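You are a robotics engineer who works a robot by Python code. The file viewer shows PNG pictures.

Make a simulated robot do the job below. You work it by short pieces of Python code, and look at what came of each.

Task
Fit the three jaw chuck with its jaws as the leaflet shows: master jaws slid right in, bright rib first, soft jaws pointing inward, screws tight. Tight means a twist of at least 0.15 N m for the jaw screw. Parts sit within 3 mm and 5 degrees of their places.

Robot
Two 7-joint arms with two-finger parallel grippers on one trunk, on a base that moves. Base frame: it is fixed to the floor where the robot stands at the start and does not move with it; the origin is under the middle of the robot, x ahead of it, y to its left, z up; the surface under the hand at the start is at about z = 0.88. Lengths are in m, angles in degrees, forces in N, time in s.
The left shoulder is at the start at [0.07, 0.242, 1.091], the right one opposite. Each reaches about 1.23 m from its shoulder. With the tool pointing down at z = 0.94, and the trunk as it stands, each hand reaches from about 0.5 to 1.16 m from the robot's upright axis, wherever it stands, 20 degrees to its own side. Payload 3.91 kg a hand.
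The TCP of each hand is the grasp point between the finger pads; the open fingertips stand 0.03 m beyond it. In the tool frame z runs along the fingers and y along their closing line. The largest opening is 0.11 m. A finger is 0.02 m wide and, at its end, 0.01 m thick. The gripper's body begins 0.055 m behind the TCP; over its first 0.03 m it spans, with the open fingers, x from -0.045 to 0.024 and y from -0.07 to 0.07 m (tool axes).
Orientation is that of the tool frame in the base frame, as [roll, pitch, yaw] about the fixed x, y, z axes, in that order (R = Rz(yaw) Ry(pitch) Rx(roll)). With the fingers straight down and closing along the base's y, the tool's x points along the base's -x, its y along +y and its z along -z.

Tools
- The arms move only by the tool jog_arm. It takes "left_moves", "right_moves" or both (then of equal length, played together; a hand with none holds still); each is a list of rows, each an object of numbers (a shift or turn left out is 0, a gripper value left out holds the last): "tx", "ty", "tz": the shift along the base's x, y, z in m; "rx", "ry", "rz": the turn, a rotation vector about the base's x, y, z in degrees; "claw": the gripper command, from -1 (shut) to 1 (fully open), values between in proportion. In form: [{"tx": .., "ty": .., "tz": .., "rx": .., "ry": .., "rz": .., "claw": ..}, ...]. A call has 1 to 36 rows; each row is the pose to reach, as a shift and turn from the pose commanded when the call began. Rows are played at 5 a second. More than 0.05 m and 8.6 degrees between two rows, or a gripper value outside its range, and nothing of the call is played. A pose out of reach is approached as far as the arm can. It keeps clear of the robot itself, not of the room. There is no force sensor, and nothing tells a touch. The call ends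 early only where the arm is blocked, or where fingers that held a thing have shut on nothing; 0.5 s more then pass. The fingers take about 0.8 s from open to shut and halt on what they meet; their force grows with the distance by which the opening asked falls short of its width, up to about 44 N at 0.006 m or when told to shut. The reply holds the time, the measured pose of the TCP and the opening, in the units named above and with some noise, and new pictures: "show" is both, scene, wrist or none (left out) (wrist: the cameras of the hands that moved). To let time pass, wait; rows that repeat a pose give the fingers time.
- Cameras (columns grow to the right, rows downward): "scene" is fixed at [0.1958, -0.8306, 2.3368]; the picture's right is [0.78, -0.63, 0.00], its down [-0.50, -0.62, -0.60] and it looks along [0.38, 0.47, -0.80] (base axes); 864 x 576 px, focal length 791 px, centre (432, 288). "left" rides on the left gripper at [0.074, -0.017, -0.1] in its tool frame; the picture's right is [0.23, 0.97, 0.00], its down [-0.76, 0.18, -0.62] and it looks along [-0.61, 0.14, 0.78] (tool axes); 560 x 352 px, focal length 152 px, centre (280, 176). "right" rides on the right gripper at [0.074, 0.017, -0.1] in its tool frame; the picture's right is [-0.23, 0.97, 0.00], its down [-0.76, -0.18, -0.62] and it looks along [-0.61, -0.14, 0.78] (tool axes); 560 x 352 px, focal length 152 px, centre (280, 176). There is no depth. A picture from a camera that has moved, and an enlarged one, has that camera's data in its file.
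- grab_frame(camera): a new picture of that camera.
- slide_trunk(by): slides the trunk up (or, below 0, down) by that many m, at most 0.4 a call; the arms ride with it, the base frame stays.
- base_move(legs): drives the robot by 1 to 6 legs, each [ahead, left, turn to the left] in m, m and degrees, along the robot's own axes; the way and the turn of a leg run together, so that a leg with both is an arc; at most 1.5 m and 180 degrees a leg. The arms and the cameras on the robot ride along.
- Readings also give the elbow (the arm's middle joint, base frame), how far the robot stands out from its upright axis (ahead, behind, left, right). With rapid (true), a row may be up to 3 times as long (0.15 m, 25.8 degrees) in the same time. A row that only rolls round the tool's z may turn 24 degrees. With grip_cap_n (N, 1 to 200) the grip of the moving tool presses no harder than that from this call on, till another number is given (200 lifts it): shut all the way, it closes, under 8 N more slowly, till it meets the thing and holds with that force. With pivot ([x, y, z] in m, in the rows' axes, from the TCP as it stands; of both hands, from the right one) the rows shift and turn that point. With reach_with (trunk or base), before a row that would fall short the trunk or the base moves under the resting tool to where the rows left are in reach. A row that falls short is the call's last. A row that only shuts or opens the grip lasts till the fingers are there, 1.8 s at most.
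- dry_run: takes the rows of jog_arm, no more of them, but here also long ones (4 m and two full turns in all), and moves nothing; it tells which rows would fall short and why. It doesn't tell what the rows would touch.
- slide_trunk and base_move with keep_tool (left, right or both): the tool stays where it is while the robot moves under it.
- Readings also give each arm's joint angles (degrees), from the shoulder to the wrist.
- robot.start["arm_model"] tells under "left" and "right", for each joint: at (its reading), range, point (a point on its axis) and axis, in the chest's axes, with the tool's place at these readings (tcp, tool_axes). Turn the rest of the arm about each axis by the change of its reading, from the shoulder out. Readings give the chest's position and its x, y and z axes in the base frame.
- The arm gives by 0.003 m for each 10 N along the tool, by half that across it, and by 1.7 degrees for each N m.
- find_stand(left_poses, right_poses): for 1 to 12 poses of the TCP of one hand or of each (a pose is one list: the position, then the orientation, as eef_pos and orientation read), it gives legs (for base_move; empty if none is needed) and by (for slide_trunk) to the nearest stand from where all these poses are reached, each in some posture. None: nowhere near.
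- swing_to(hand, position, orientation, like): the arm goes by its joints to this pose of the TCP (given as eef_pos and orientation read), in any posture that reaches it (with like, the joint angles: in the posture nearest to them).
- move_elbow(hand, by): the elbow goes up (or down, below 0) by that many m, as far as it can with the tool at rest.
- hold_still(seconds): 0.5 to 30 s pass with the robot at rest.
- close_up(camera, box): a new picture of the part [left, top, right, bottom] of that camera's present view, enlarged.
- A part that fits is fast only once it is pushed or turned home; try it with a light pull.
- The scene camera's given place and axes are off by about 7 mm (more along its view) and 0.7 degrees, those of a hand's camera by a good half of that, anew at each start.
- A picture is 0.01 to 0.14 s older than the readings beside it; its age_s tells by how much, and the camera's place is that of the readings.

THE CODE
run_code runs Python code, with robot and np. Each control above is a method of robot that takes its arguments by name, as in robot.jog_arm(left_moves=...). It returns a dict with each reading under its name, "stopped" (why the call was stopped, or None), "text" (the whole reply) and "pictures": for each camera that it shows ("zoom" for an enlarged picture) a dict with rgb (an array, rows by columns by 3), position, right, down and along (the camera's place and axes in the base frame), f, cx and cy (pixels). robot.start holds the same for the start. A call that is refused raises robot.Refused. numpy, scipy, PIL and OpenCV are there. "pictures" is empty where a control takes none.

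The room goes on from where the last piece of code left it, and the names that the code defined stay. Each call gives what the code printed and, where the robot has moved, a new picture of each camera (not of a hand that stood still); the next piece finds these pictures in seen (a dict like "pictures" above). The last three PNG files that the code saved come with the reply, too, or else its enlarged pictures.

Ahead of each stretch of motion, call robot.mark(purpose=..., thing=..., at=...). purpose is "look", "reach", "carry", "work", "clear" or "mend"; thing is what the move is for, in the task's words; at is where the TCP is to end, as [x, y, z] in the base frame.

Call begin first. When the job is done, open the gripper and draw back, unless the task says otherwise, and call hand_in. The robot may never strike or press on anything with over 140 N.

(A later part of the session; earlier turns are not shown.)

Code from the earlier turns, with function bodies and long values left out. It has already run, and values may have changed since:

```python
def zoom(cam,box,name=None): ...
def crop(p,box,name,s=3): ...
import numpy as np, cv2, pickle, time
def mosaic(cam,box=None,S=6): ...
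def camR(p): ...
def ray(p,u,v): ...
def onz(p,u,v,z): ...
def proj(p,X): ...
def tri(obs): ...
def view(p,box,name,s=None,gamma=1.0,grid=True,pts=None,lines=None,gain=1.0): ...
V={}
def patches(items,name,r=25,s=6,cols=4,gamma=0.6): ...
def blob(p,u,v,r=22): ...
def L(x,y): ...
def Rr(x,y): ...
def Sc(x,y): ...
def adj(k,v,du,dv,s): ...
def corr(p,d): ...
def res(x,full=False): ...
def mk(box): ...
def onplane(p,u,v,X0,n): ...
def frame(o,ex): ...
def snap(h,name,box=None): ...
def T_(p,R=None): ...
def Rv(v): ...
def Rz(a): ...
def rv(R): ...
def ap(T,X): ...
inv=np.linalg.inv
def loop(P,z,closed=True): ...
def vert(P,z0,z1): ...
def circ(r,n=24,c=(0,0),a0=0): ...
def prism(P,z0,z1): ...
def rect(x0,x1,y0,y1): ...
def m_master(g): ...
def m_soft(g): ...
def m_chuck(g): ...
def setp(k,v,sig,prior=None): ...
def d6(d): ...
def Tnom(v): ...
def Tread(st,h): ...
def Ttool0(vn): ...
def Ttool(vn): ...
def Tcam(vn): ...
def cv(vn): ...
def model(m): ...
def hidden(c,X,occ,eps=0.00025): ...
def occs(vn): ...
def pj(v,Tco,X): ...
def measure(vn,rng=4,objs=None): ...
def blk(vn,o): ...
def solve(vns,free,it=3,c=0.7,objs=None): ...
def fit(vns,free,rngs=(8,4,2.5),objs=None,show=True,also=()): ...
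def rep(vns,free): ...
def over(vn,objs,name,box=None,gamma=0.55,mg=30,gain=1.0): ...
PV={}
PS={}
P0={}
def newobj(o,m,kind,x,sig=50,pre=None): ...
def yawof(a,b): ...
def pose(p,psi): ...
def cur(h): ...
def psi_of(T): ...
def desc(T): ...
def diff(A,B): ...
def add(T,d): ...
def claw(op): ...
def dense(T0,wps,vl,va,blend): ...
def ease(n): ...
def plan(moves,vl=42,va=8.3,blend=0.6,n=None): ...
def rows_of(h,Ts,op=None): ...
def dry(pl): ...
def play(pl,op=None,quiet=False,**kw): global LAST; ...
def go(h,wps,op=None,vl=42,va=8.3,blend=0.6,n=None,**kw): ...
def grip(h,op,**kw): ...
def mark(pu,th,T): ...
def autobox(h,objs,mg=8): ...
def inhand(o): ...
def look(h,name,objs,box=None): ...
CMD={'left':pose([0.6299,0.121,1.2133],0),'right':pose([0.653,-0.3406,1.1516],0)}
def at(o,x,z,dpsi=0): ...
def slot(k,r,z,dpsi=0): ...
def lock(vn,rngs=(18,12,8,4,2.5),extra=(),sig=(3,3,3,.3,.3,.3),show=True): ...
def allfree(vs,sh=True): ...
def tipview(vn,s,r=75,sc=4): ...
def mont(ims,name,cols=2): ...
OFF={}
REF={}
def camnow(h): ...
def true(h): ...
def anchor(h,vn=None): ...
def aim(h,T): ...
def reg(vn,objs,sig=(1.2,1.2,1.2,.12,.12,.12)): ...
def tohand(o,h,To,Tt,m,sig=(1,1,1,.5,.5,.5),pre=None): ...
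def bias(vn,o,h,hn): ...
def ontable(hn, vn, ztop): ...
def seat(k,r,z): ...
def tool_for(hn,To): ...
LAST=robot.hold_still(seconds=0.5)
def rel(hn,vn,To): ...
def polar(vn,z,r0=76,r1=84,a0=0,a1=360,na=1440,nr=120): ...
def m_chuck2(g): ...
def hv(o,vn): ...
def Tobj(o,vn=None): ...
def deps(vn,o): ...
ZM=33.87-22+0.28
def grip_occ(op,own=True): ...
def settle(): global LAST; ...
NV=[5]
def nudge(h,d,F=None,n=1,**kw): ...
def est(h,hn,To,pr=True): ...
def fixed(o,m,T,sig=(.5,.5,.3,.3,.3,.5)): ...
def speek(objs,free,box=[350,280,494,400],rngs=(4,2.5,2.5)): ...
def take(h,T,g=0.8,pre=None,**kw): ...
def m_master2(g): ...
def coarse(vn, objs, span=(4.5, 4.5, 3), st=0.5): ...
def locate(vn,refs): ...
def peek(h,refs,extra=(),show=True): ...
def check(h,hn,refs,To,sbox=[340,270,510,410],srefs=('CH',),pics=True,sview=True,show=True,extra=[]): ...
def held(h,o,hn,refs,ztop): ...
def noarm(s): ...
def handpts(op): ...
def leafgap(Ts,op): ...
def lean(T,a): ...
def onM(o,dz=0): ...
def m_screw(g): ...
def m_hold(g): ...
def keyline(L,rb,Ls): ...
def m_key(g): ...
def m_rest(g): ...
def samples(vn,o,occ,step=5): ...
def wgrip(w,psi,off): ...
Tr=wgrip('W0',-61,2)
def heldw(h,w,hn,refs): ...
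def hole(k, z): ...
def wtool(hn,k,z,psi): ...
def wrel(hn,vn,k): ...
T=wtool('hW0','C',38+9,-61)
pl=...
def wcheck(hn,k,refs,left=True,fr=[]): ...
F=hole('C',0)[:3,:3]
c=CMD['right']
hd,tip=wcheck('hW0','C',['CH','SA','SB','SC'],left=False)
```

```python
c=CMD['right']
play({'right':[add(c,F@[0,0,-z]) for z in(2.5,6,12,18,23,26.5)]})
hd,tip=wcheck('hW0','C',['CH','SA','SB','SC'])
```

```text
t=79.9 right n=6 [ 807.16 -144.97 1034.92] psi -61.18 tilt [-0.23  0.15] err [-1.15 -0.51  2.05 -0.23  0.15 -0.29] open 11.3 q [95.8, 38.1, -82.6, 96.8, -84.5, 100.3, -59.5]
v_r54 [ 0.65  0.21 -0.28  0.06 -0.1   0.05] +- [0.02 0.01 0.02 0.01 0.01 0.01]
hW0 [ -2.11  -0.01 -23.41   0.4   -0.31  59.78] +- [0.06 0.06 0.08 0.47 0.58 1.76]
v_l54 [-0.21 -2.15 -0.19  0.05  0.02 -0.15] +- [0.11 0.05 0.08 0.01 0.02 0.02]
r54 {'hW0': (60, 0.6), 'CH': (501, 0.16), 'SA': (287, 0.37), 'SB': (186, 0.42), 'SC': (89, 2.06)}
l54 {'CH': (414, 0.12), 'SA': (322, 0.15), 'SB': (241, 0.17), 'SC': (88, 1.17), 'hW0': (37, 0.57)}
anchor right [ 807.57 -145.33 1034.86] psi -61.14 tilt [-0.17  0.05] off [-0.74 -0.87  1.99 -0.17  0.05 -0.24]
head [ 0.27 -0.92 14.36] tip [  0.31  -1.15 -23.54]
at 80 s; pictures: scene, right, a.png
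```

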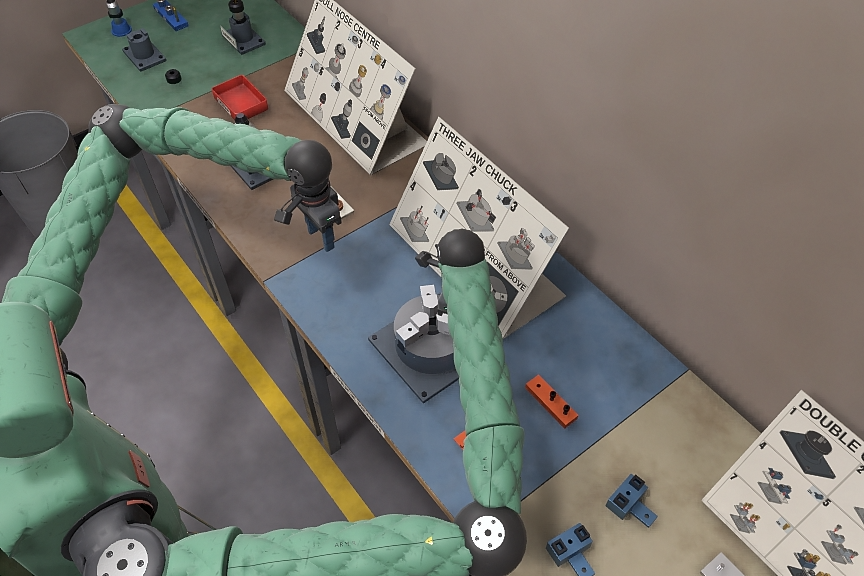

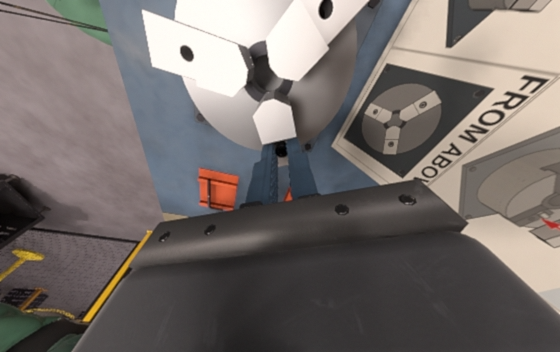

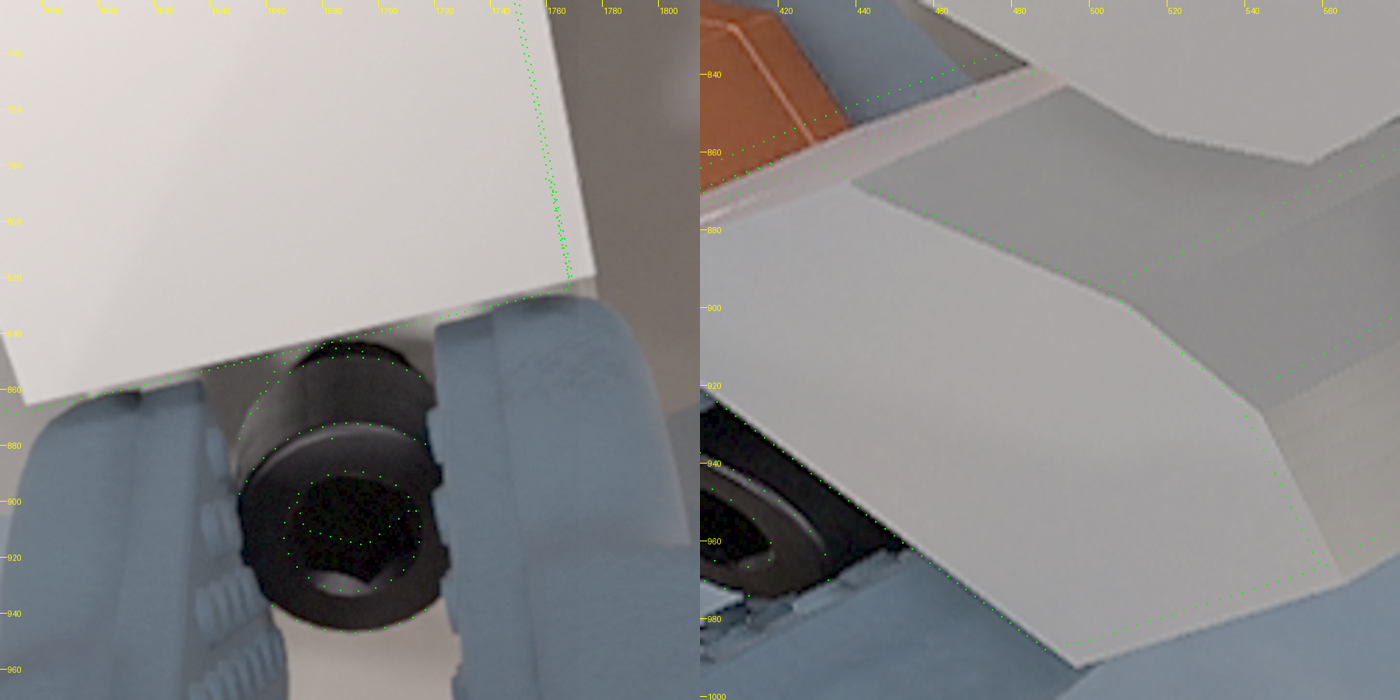

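```python
c=CMD['right']
play({'right':[add(c,F@[0,.3,-1.5]),add(c,F@[0,.45,-3.2])]})
PS['SC']=np.array([1,1,.2,.5,.3,.5]); PV['SC'][:2]+=(F@[0,-.6,0])[:2]
hd,tip=wcheck('hW0','C',['CH','SA','SB','SC'],left=False,fr=['SC']); rel('SC',None,seat(1,55,33.6))
```

```text
t=80.4 right n=2 [ 806.85 -144.65 1035.35] psi -61.20 tilt [-0.26  0.08] err [-1.06  0.03  5.68 -0.26  0.08 -0.3 ] open 11.3 q [95.8, 38.2, -82.6, 96.9, -84.6, 100.3, -59.4]
v_r55 [ 0.87 -0.44 -1.19  0.07 -0.18  0.07] +- [0.02 0.01 0.02 0.01 0.01 0.01]
hW0 [ -1.99  -0.04 -23.67   0.55  -0.07  59.73] +- [0.08 0.07 0.14 0.56 0.68 1.77]
SC [ 806.61 -143.34  997.18   -0.01    0.04  119.02] +- [0.05 0.04 0.09 0.08 0.05 0.09]
r55 {'hW0': (57, 0.53), 'CH': (505, 0.15), 'SA': (268, 0.45), 'SB': (187, 0.38), 'SC': (173, 0.13)}
anchor right [ 807.38 -145.33 1034.81] psi -61.13 tilt [-0.19 -0.1 ] off [-0.53 -0.66  5.13 -0.19 -0.1  -0.23]
head [-0.11 -0.03 13.95] tip [  0.04  -0.25 -23.95]
part in target frame [ 0.21 -0.58  0.2  -0.01  0.04  0.07]
at 80 s; pictures: scene, a.png
```

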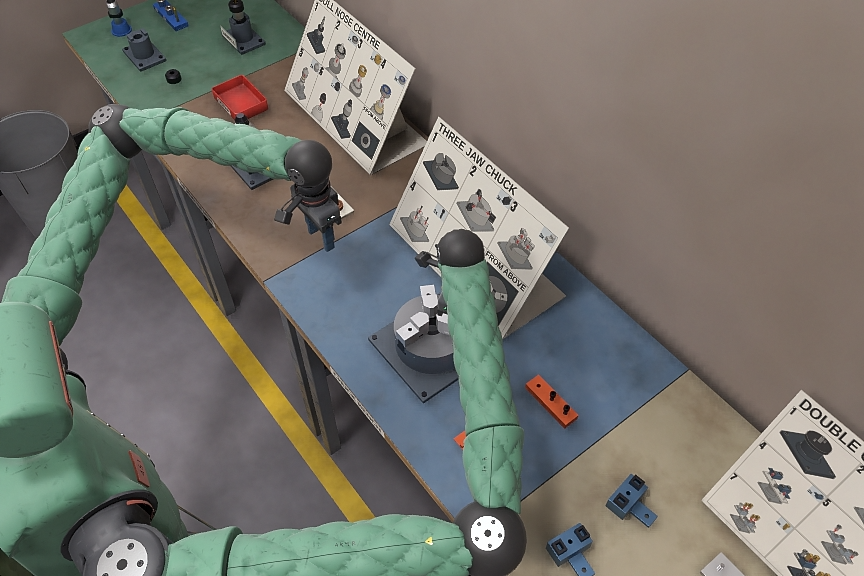

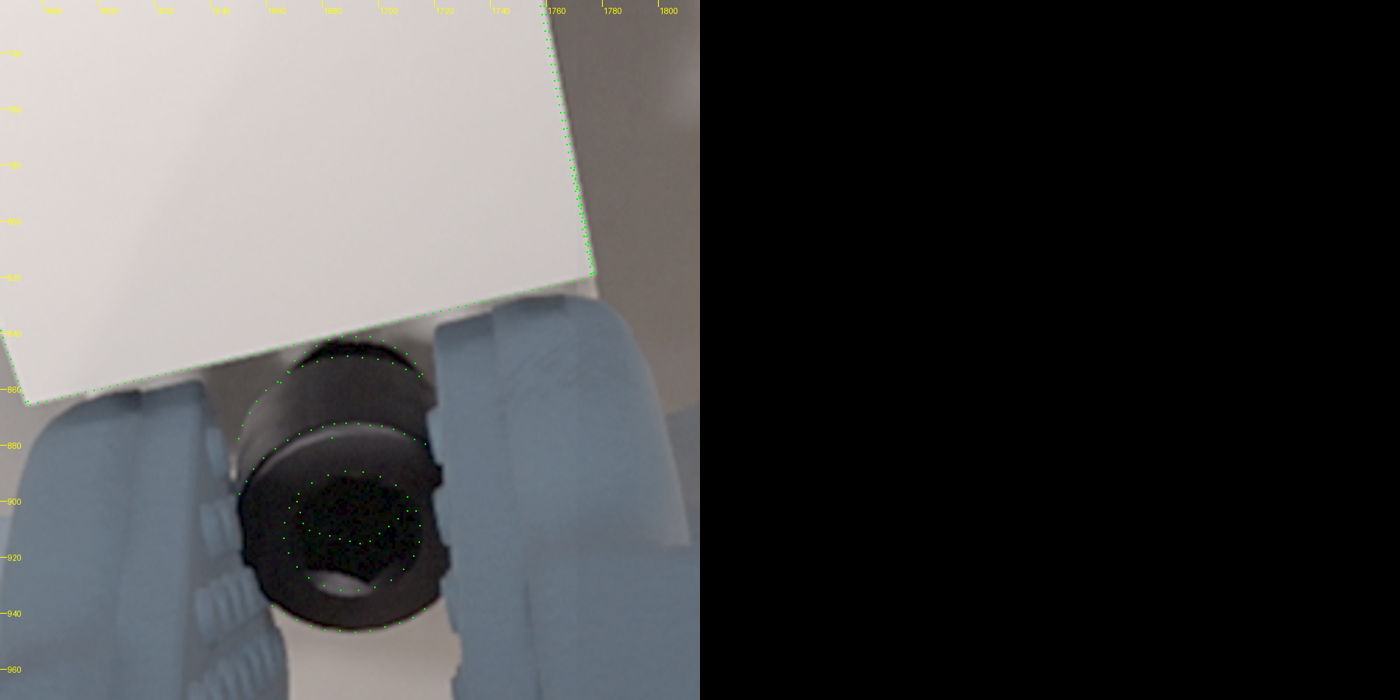

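```python
fixed('WC','screw',Tobj('hW0',REF['right']),sig=(.7,.7,.5,.7,.7,2))
c=add(CMD['right'],[0,0,2.5]); mark('clear','jaw screw',add(c,[0,0,25]))
play({'right':[c,c]},{'right':[None,.028]},quiet=True)
OFF['right']=np.array([-1.8,0,1.4,0,0,-.1]); Tr=wgrip('W1',-31,-2); mark('reach','jaw screw',Tr)
pl=plan({'right':[add(c,[0,0,32]),aim('right',add(Tr,[-35,100,105,0,0,-12])),aim('right',add(Tr,[0,0,45])),aim('right',Tr)]},blend=.5); pl['right']=[add(c,[0,0,6])]+pl['right']
pl['right'].insert(-1,aim('right',add(Tr,[0,0,4])))
print(np.round([t[:3,3]*1000 for t in pl['right']]),leafgap(pl['right'],.03)[0])
play(pl)
a=peek('right',['HO','RE','K0','W1','W2']); print(diff(true('right'),Tr)); over(a,['HO','W1','W2'],'a.png')
s=speek(['CH','MA','MB','MC','SA','SB','SC','WC'],['WC','MC','SC']); over(s,['SC','WC','MC'],'b.png'); rel('MC',None,seat(1,55,ZM))
```

```text
[[ 808. -145. 1038.]
 [ 808. -145. 1047.]
 [ 813. -158. 1061.]
 [ 826. -193. 1057.]
 [ 839. -228. 1052.]
 [ 852. -262. 1043.]
 [ 863. -293. 1025.]
 [ 874. -325. 1006.]
 [ 883. -351.  985.]
 [ 885. -356.  957.]
 [ 885. -356.  946.]
 [ 885. -356.  942.]] [131, 136, 138, 126, 112, 97, 88, 92, 103, 107, 107, 107]
t=84.8 right n=12 [ 882.33 -354.51  945.9 ] psi -30.84 tilt [0.18 0.14] err [-2.46  1.88  3.7   0.18  0.14  0.06] open 28.4 q [90.0, 48.9, -84.3, 86.3, -90.6, 95.3, -111.9]
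v_r56 [ 1.   -1.22 -1.16 -0.03 -0.12 -0.05] +- [0.05 0.04 0.06 0.04 0.03 0.01]
r56 {'HO': (105, 0.13), 'RE': (74, 0.46), 'K0': (78, 0.15), 'W1': (94, 0.39)}
anchor right [ 882.57 -355.95  944.64] psi -30.89 tilt [0.14 0.02] off [-2.23  0.44  2.44  0.14  0.02  0.01]
[-0.4287  0.4435  1.0373  0.1438  0.0211  0.105 ]
WC [ 806.58 -143.57 1011.2     0.19    0.01   -1.4 ] +- [0.23 0.25 0.45 0.66 0.66 2.  ]
MC [ 806.09 -144.01  975.37    0.01   -0.14  118.88] +- [0.31 0.24 0.29 0.3  0.23 0.37]
SC [ 806.56 -143.48  997.23    0.12    0.07  119.12] +- [0.1  0.11 0.2  0.17 0.16 0.14]
s57 {'CH': (285, 0.08), 'MA': (31, 0.16), 'MC': (30, 0.21), 'SA': (183, 0.17), 'SB': (152, 0.16), 'SC': (188, 0.18), 'WC': (35, 0.28)}
part in target frame [-0.12  0.2  -0.16  0.01 -0.14 -0.07]
at 85 s; pictures: scene, right, a.png, b.png
```

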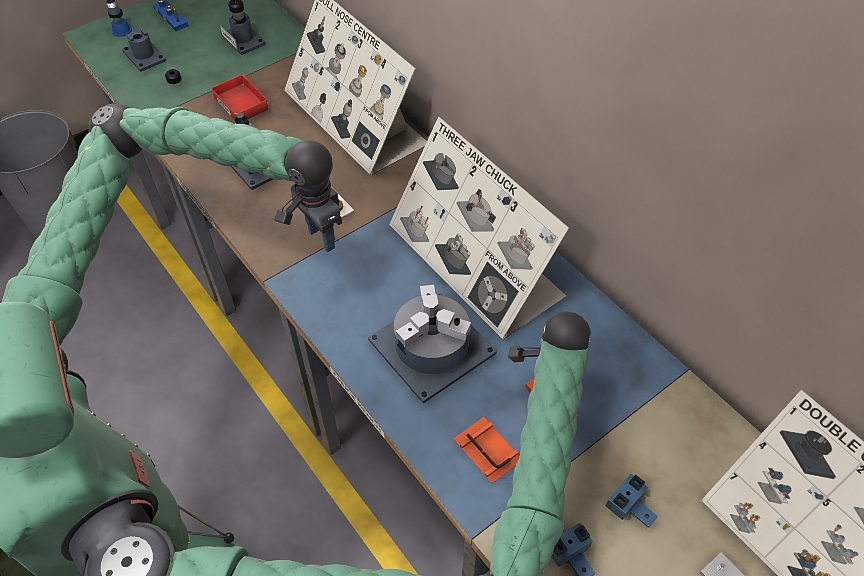

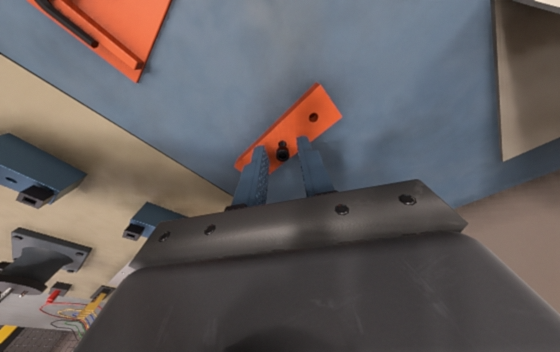

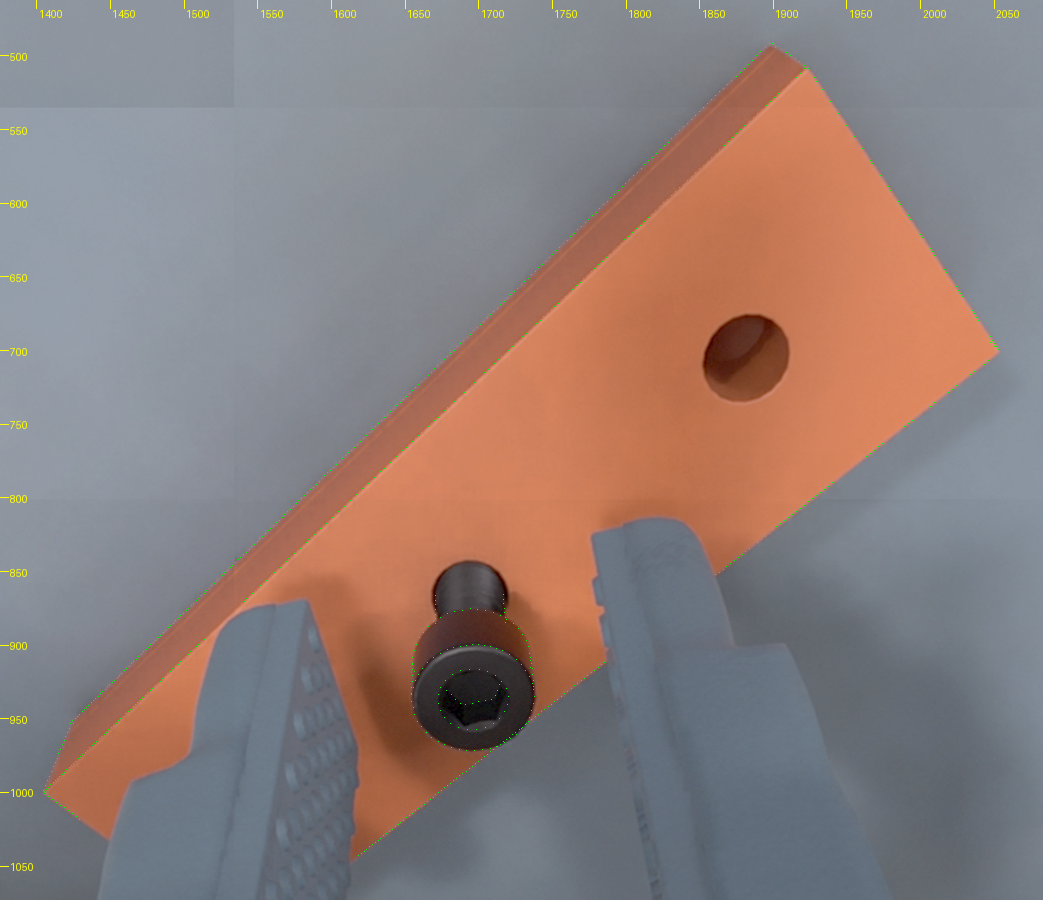

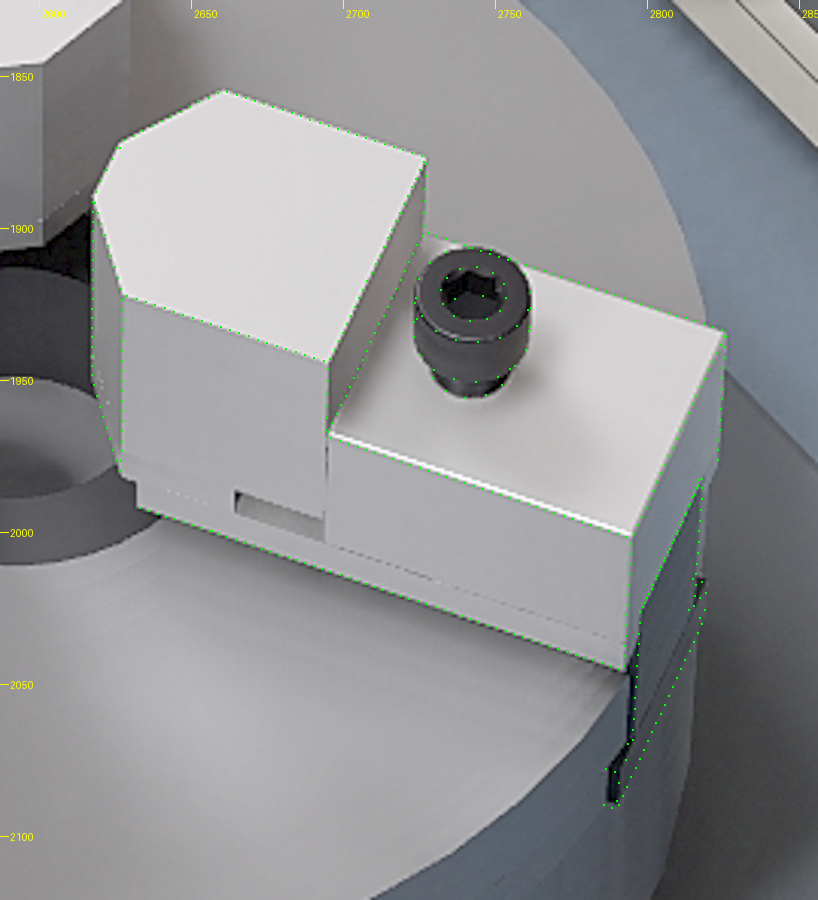

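```python
take('right',Tr,g=.7,pre=.02)
a=heldw('right','W1','hW1',['HO','RE','K0'])
assert .009<LAST['right_opening']<.0135
def carryw(hn,k,psi,via):
    c=CMD['right']; T=wtool(hn,k,38+9,psi); mark('carry','jaw screw',T)
    pl=plan({'right':[add(c,[0,0,60])]+[aim('right',add(T,v)) for v in via]+[aim('right',add(T,[0,0,14])),aim('right',T)]},blend=.5); pl['right']=[add(c,[0,0,5])]+pl['right']; print(np.round([t[:3,3]*1000 for t in pl['right']]).tolist(),leafgap(pl['right'],.012)[0])
    play(pl); P0[hn]=PV[hn].copy(); PS[hn]=np.array([.3,.2,.15,1,1,2])
OFF['right']=np.array([-1.,-1,1.6,0,0,-.1])
carryw('hW1','A',-1,[[35,-80,15,0,0,-8]])
hd,tip=wcheck('hW1','A',['CH','SA','SB','SC'])
```

```text
t=85.8 right n=2 [ 882.45 -355.16  946.24] psi -30.95 tilt [0.18 0.07] err [-2.64  1.55  4.76  0.18  0.07 -0.05] open 11.7 q [90.0, 48.9, -84.3, 86.2, -90.6, 95.3, -112.0]
expected [  1.87  -0.55 -23.61  -0.13  -0.01  29.82]
v_r58 [ 0.99 -1.22 -1.35 -0.05 -0.06  0.08] +- [0.05 0.05 0.07 0.05 0.03 0.01]
hW1 [  2.23  -0.01 -23.6   -0.15   0.99  29.88] +- [0.09 0.06 0.15 0.25 0.39 1.78]
r58 {'hW1': (78, 0.28), 'HO': (111, 0.14), 'RE': (74, 0.41), 'K0': (73, 0.13)}
anchor right [ 883.39 -356.04  944.72] psi -30.87 tilt [0.13 0.01] off [-1.7   0.66  3.24  0.13  0.01  0.03]
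[[885.0, -357.0, 946.0], [885.0, -357.0, 957.0], [885.0, -356.0, 987.0], [872.0, -338.0, 1010.0], [852.0, -308.0, 1022.0], [831.0, -279.0, 1035.0], [811.0, -249.0, 1048.0], [790.0, -219.0, 1061.0], [770.0, -190.0, 1074.0], [752.0, -157.0, 1081.0], [736.0, -122.0, 1080.0], [725.0, -98.0, 1076.0], [723.0, -93.0, 1066.0]] [108, 108, 107, 101, 105, 119, 145, 170, 195, 215, 229, 237, 234]
t=89.4 right n=13 [ 722.45  -91.38 1066.91] psi -1.20 tilt [-0.   0.3] err [-0.84  1.7   0.9  -0.01  0.3  -0.3 ] open 11.7 q [100.4, 37.6, -83.8, 106.7, -78.6, 99.4, -108.4]
v_r59 [ 1.81 -1.28  0.76  0.15 -0.05  0.08] +- [0.05 0.07 0.05 0.03 0.03 0.02]
hW1 [  2.19   0.06 -23.43  -1.     0.22  30.18] +- [0.07 0.06 0.09 0.17 0.13 1.81]
v_l59 [ 0.63 -0.88 -0.09  0.01  0.03 -0.29] +- [0.1  0.06 0.09 0.01 0.02 0.02]
r59 {'hW1': (94, 0.6), 'CH': (268, 0.14), 'SA': (99, 0.4), 'SB': (96, 0.27), 'SC': (42, 0.42)}
l59 {'CH': (387, 0.21), 'SA': (281, 0.15), 'SB': (243, 0.25), 'SC': (184, 0.59), 'hW1': (42, 0.2)}
anchor right [ 723.42  -92.54 1067.09] psi -1.12 tilt [0.15 0.25] off [ 0.13  0.54  1.07  0.15  0.25 -0.22]
head [ 0.95  1.7  46.64] tip [0.99 1.15 8.74]
at 89 s; pictures: scene, right, a.png
```

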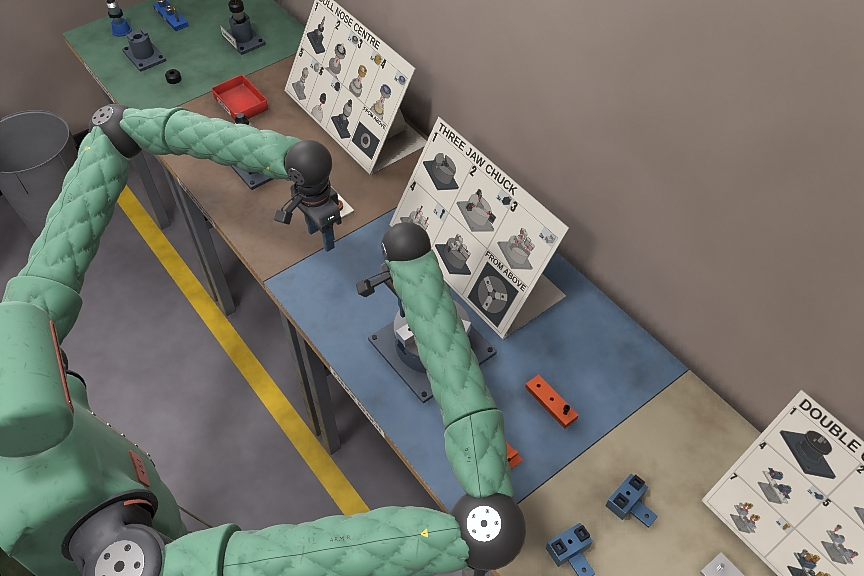

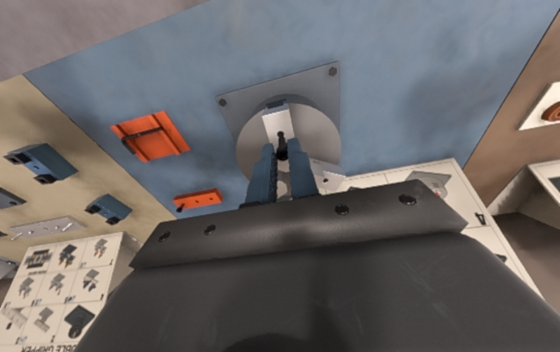

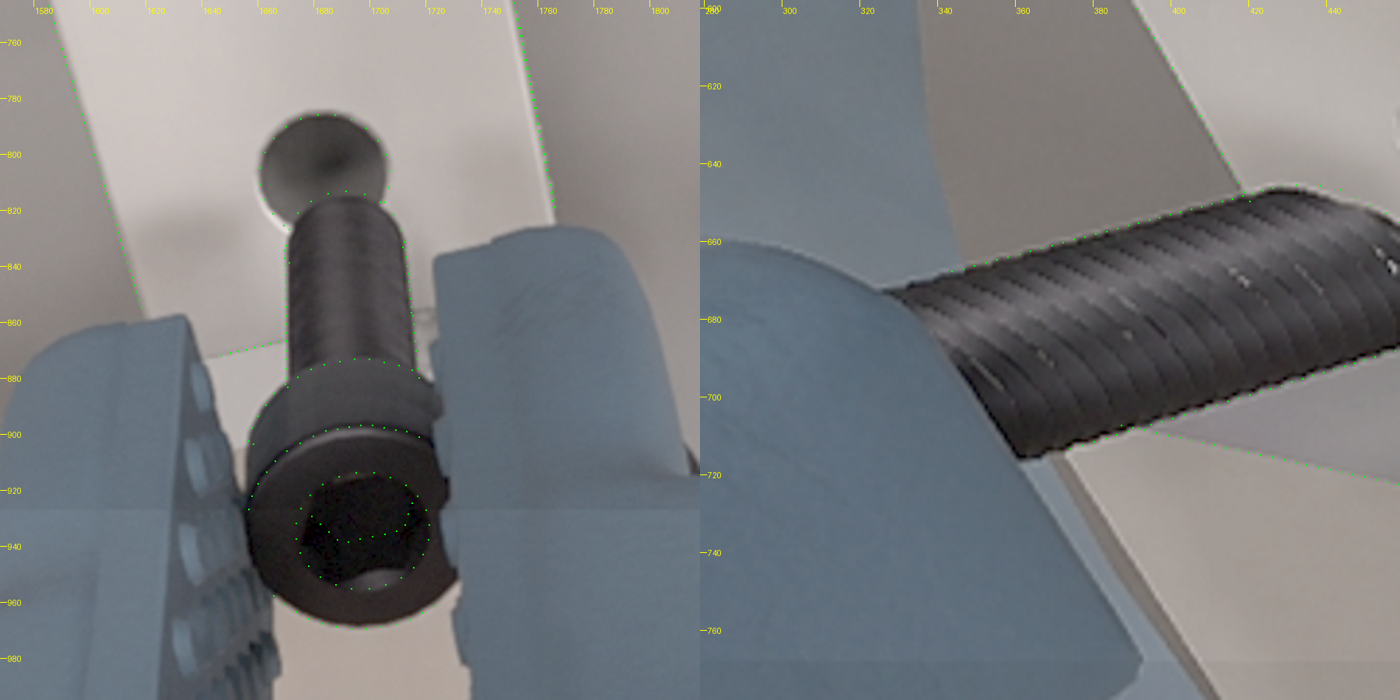

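```python
def seatw(hn,k,tip,refs):
    F=hole(k,0)[:3,:3]; c=CMD['right']; P0[hn]=PV[hn].copy(); PS[hn]=np.array([.2,.15,.08,.5,.5,2])
    play({'right':[add(c,F@[-.6*tip[0],-.6*tip[1],-3]),add(c,F@[-.75*tip[0],-.75*tip[1],-(tip[2]-2.3)])]})
    hd,tip=wcheck(hn,k,refs,left=False)
    if np.hypot(*tip[:2])>1.3: return hd,tip
    c=CMD['right']; e=-.7*tip[:2]; Z=hd[2]-14.2+1.8
    play({'right':[add(c,F@[*e,-z]) for z in(1.5,5,11,17,23,Z)]})
    PS['S'+k]=np.array([1,1,.2,.5,.3,.5])
    return wcheck(hn,k,refs,left=False,fr=['S'+k])
hd,tip=seatw('hW1','A',tip,['CH','SA','SB','SC'])
```

```text
t=90.3 right n=2 [ 719.66  -91.88 1060.59] psi -1.14 tilt [0.07 0.24] err [-2.87  2.05  1.02  0.07  0.24 -0.24] open 11.7 q [100.0, 37.8, -84.0, 107.3, -79.0, 99.0, -108.1]
v_r60 [ 1.05 -1.19 -0.53  0.1  -0.04  0.01] +- [0.05 0.07 0.06 0.03 0.03 0.02]
hW1 [  2.17   0.07 -23.44  -0.59   0.78  30.11] +- [0.06 0.06 0.08 0.16 0.18 1.8 ]
r60 {'hW1': (94, 0.48), 'CH': (285, 0.15), 'SA': (88, 0.32), 'SB': (87, 0.27), 'SC': (27, 0.47)}
anchor right [ 720.87  -92.84 1060.34] psi -1.12 tilt [0.17 0.2 ] off [-1.66  1.09  0.77  0.17  0.2  -0.22]
head [-1.58  1.37 39.89] tip [-1.96  0.88  1.99]
at 90 s; pictures: scene, right, a.png
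```

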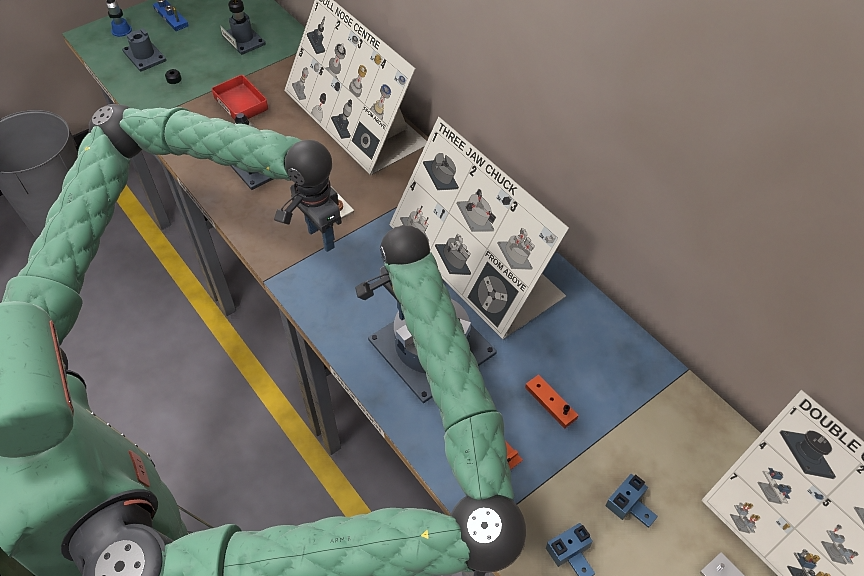

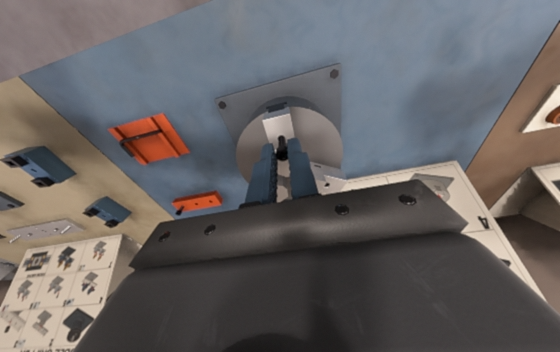

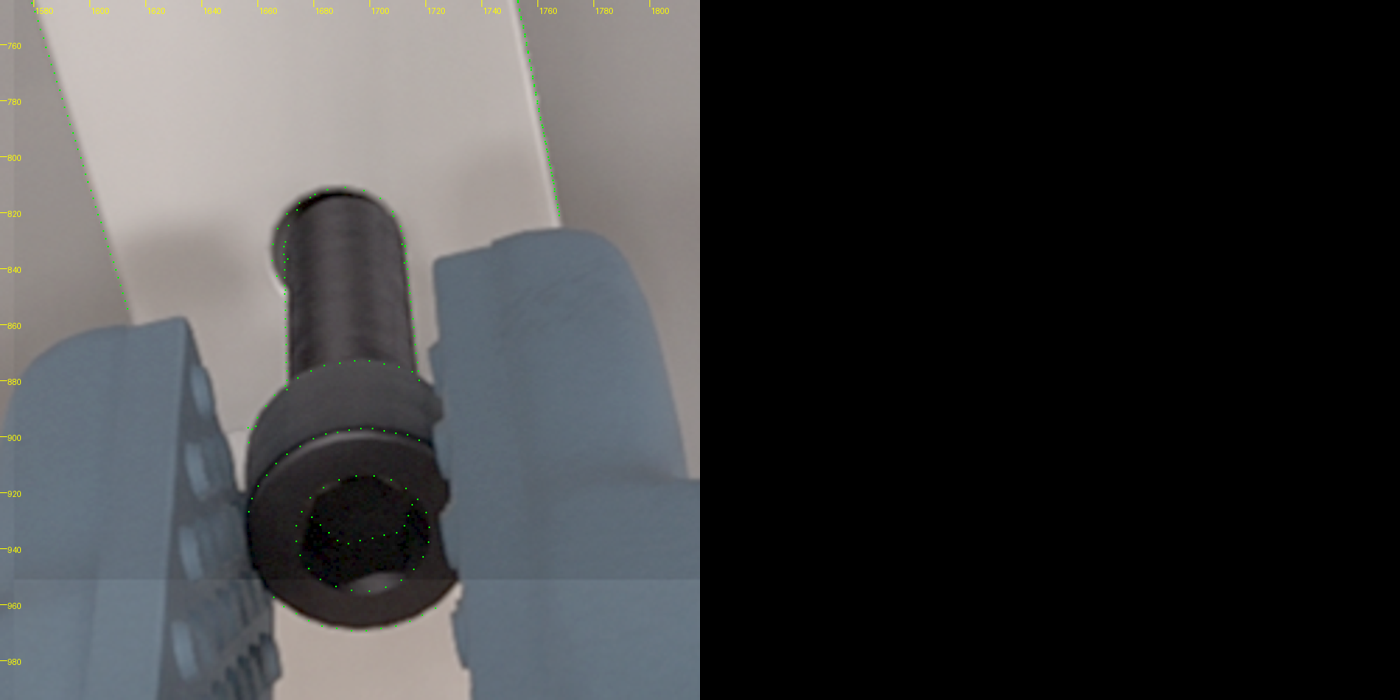

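```python
def finishw(hn,k,hd,tip,refs):
    F=hole(k,0)[:3,:3]
    if np.hypot(*tip[:2])>1.0:
        c=CMD['right']; play({'right':[add(c,F@[-.85*tip[0],-.85*tip[1],-max(0,tip[2]-.8)])]})
        hd,tip=wcheck(hn,k,refs,left=False)
        if np.hypot(*tip[:2])>1.0: return hd,tip
    c=CMD['right']; e=-.7*tip[:2]; Z=hd[2]-14.2+1.8
    play({'right':[add(c,F@[*e,-z]) for z in(1,4.5,11,17,22.5,Z)]})
    PS['S'+k]=np.array([1,1,.2,.5,.3,.5])
    return wcheck(hn,k,refs,left=False,fr=['S'+k])
hd,tip=finishw('hW1','A',hd,tip,['CH','SA','SB','SC']); rel('SA',None,seat(0,55,33.6))
```

```text
t=90.9 right n=1 [ 721.95  -92.91 1060.  ] psi -1.14 tilt [0.09 0.37] err [-2.24  1.8   1.62  0.09  0.37 -0.24] open 11.7 q [99.9, 37.8, -84.0, 107.0, -79.2, 99.0, -108.4]
v_r61 [ 1.81 -0.84 -1.27  0.07 -0.11  0.01] +- [0.05 0.07 0.06 0.03 0.03 0.02]
hW1 [  2.1    0.08 -23.45  -1.21  -0.09  30.54] +- [0.07 0.06 0.08 0.17 0.17 1.83]
r61 {'hW1': (90, 0.44), 'CH': (291, 0.12), 'SA': (96, 0.43), 'SB': (94, 0.26), 'SC': (20, 0.5)}
anchor right [ 723.42  -94.35 1059.44] psi -1.13 tilt [0.16 0.26] off [-0.77  0.35  1.06  0.16  0.26 -0.23]
head [ 0.89 -0.1  38.97] tip [ 1.18 -0.66  1.07]
part in target frame [-0.18  0.67  0.03 -0.03  0.09 -0.05]
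at 91 s; pictures: scene, a.png
```

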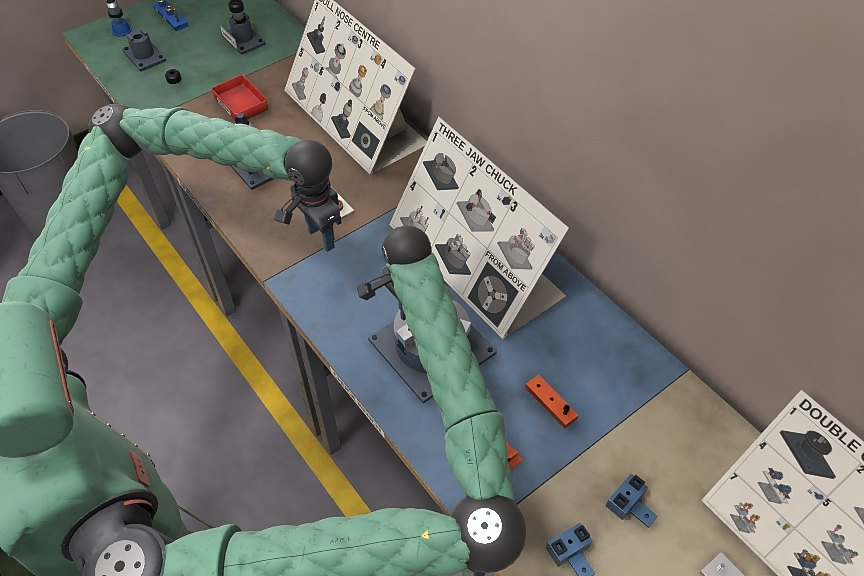

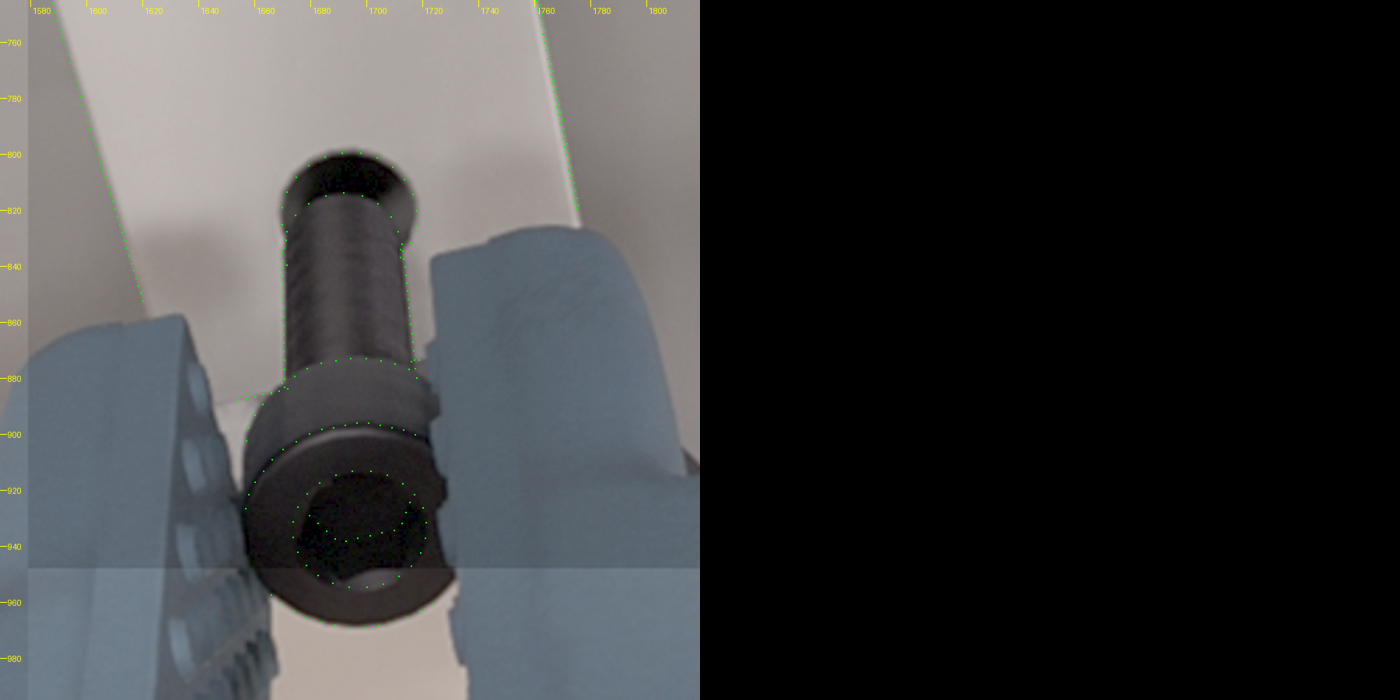

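```python
def downw(hn,k,hd,tip,refs,g=.5):
    F=hole(k,0)[:3,:3]; c=CMD['right']; e=-g*tip[:2]; Z=hd[2]-14.2+1.8; z1=max(tip[2],0)+3
    play({'right':[add(c,F@[*e,-z]) for z in(z1*.25,z1*.6,z1)]})
    hd2,tip2=wcheck(hn,k,refs,left=False)
    if tip2[2]>-1.5: return hd2,tip2
    c=CMD['right']; Z=hd2[2]-14.2+1.8; e=-.3*hd2[:2]
    play({'right':[add(c,F@[*e,-z]) for z in(4,11,17,Z)]})
    PS['S'+k]=np.array([1,1,.2,.5,.3,.5])
    return wcheck(hn,k,refs,left=False,fr=['S'+k])
hd,tip=downw('hW1','A',hd,np.array([1.,-.5,1.07]),['CH','SA','SB','SC']); rel('SA',None,seat(0,55,33.6))
```

```text
t=91.7 right n=3 [ 722.43  -92.25 1056.78] psi -1.20 tilt [0.08 0.33] err [-1.26  2.2   2.47  0.08  0.33 -0.3 ] open 11.7 q [99.6, 37.9, -84.1, 107.2, -79.4, 98.9, -108.4]
v_r62 [ 0.64 -2.4  -0.79  0.06 -0.08  0.06] +- [0.05 0.07 0.06 0.03 0.03 0.02]
hW1 [  2.14   0.07 -23.44  -0.67   0.51  30.41] +- [0.06 0.06 0.08 0.29 0.32 1.82]
r62 {'hW1': (89, 0.37), 'CH': (290, 0.12), 'SA': (90, 0.38), 'SB': (86, 0.24), 'SC': (18, 0.56)}
anchor right [ 722.99  -94.41 1055.77] psi -1.14 tilt [0.14 0.24] off [-0.7   0.04  1.46  0.14  0.24 -0.24]
head [ 0.52 -0.17 35.31] tip [ 0.28 -0.64 -2.59]
t=92.8 right n=4 [ 721.48  -93.18 1036.06] psi -1.12 tilt [0.11 0.28] err [-2.05  1.22  4.65  0.11  0.28 -0.22] open 11.7 q [98.2, 38.2, -84.6, 107.9, -80.9, 97.7, -108.2]
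v_r63 [ 1.05 -0.96 -1.42  0.08 -0.03 -0.05] +- [0.05 0.07 0.06 0.03 0.03 0.02]
hW1 [  2.09   0.06 -23.43  -0.9    0.55  29.92] +- [0.06 0.06 0.08 0.45 0.41 1.79]
SA [724.74 -94.21 997.03  -0.43   0.23  -0.72] +- [0.06 0.09 0.13 0.39 0.11 0.17]
r63 {'hW1': (62, 0.54), 'CH': (310, 0.13), 'SA': (105, 0.32), 'SB': (24, 0.39), 'SC': (6, 0.6)}
anchor right [ 722.52  -94.21 1034.99] psi -1.17 tilt [0.19 0.24] off [-1.02  0.18  3.59  0.19  0.24 -0.27]
head [-0.2   0.15 14.52] tip [ -0.39  -0.43 -23.37]
part in target frame [ 0.14  0.47  0.05 -0.43  0.23  0.33]
at 93 s; pictures: scene, right, a.png
```

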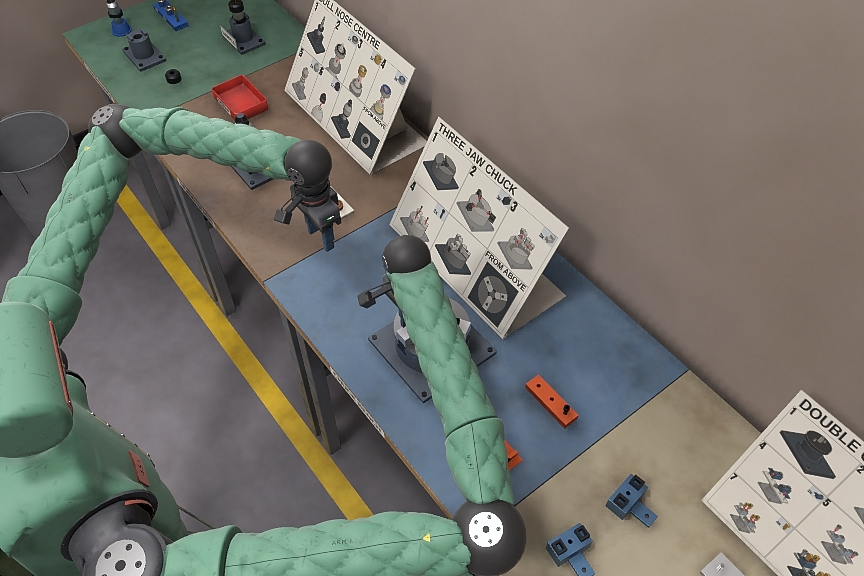

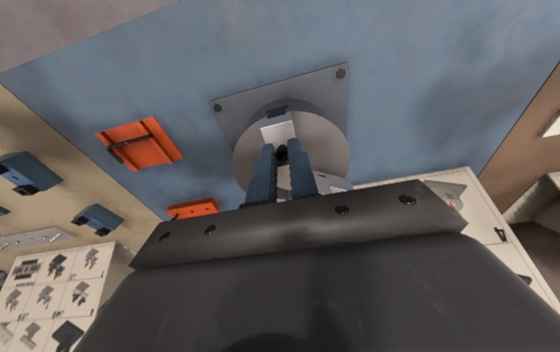

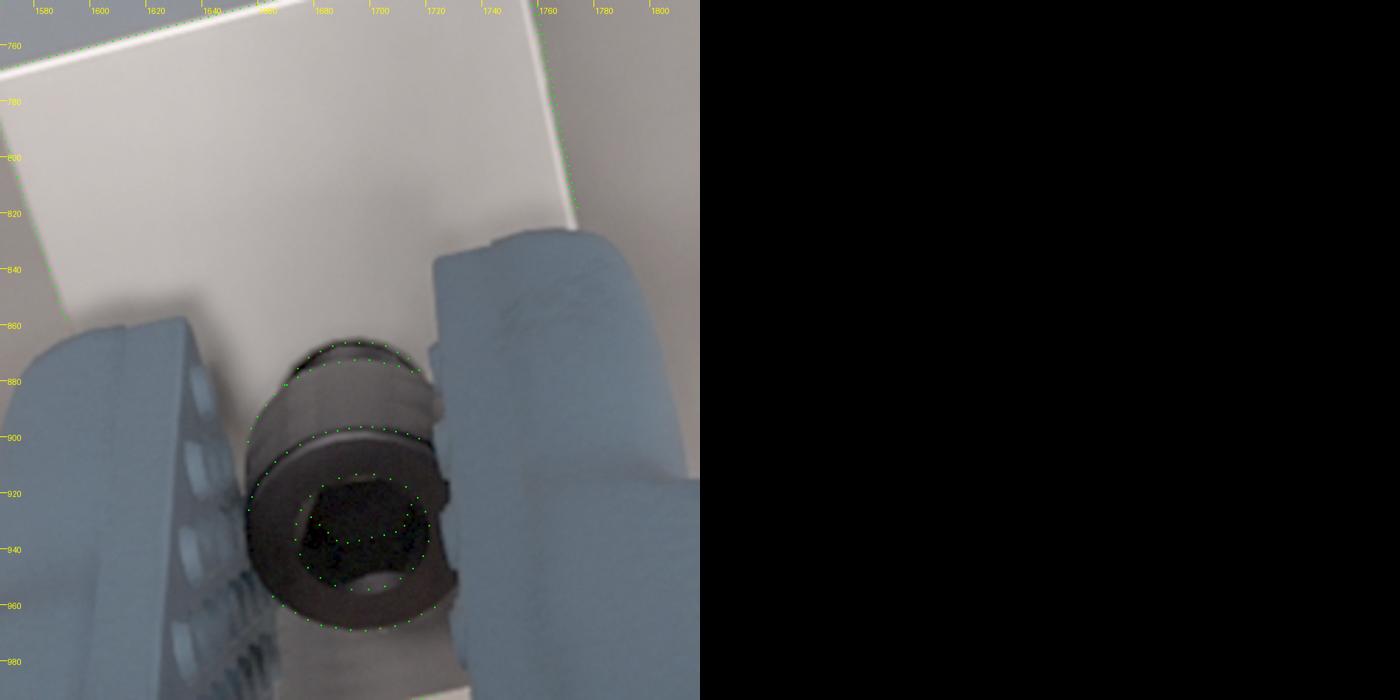

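```python
fixed('WA','screw',Tobj('hW1',REF['right']),sig=(.7,.7,.5,.7,.7,2))
c=add(CMD['right'],[0,0,2]); mark('clear','jaw screw',add(c,[0,0,25]))
play({'right':[c,c]},{'right':[None,.028]},quiet=True)
OFF['right']=np.array([-1.8,.5,2.4,0,0,-.1]); Tr=wgrip('W2',-61,-2); mark('reach','jaw screw',Tr)
pl=plan({'right':[add(c,[0,0,32]),aim('right',add(Tr,[-70,140,105,0,0,25])),aim('right',add(Tr,[0,0,45])),aim('right',Tr)]},blend=.5); pl['right']=[add(c,[0,0,6])]+pl['right']
pl['right'].insert(-1,aim('right',add(Tr,[0,0,4])))
print(np.round([t[:3,3]*1000 for t in pl['right']]).tolist(),leafgap(pl['right'],.03)[0])
play(pl)
a=peek('right',['HO','RE','K0','W2']); print(diff(true('right'),Tr)); over(a,['HO','W2'],'a.png')
s=speek(['CH','MA','MB','MC','SA','SB','SC','WC','WA'],['WA','MA','SA']); over(s,['SA','WA','MA'],'b.png'); rel('MA',None,seat(0,55,ZM))
```

```text
[[724.0, -94.0, 1039.0], [724.0, -95.0, 1050.0], [732.0, -110.0, 1063.0], [753.0, -146.0, 1059.0], [773.0, -182.0, 1055.0], [793.0, -218.0, 1051.0], [813.0, -253.0, 1046.0], [831.0, -288.0, 1033.0], [848.0, -323.0, 1018.0], [866.0, -357.0, 1003.0], [881.0, -389.0, 986.0], [885.0, -396.0, 958.0], [885.0, -396.0, 945.0], [885.0, -396.0, 941.0]] [221, 226, 223, 201, 178, 156, 134, 110, 107, 118, 129, 120, 114, 113]
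t=97.8 right n=14 [ 882.45 -394.2   943.54] psi -60.96 tilt [0.09 0.04] err [-2.38  1.85  2.19  0.09  0.04 -0.06] open 28.1 q [93.4, 51.2, -89.4, 85.0, -88.5, 93.1, -85.2]
v_r64 [ 0.54 -1.16 -0.71 -0.02  0.01  0.06] +- [0.02 0.03 0.04 0.03 0.01 0.01]
r64 {'HO': (103, 0.16), 'RE': (107, 0.49), 'K0': (191, 0.16), 'W2': (92, 0.48)}
anchor right [ 883.13 -395.16  942.86] psi -60.89 tilt [0.06 0.05] off [-1.69  0.89  1.52  0.06  0.05  0.01]
[ 0.1077  0.3908 -0.8848  0.0619  0.0488  0.1068]
WA [ 724.59  -94.49 1011.47   -0.69    0.8    28.74] +- [0.2  0.26 0.45 0.65 0.64 2.  ]
MA [724.54 -94.87 975.23  -0.01  -0.13  -0.74] +- [0.13 0.26 0.28 0.29 0.2  0.34]
SA [724.77 -94.39 996.92  -0.21   0.06  -0.37] +- [0.09 0.12 0.2  0.17 0.19 0.15]
s65 {'CH': (261, 0.07), 'MA': (40, 0.12), 'MC': (30, 0.25), 'SA': (180, 0.19), 'SB': (152, 0.16), 'SC': (188, 0.18), 'WC': (35, 0.27), 'WA': (37, 0.15)}
part in target frame [-0.05 -0.19 -0.3  -0.01 -0.13  0.31]
at 98 s; pictures: scene, right, a.png, b.png
```

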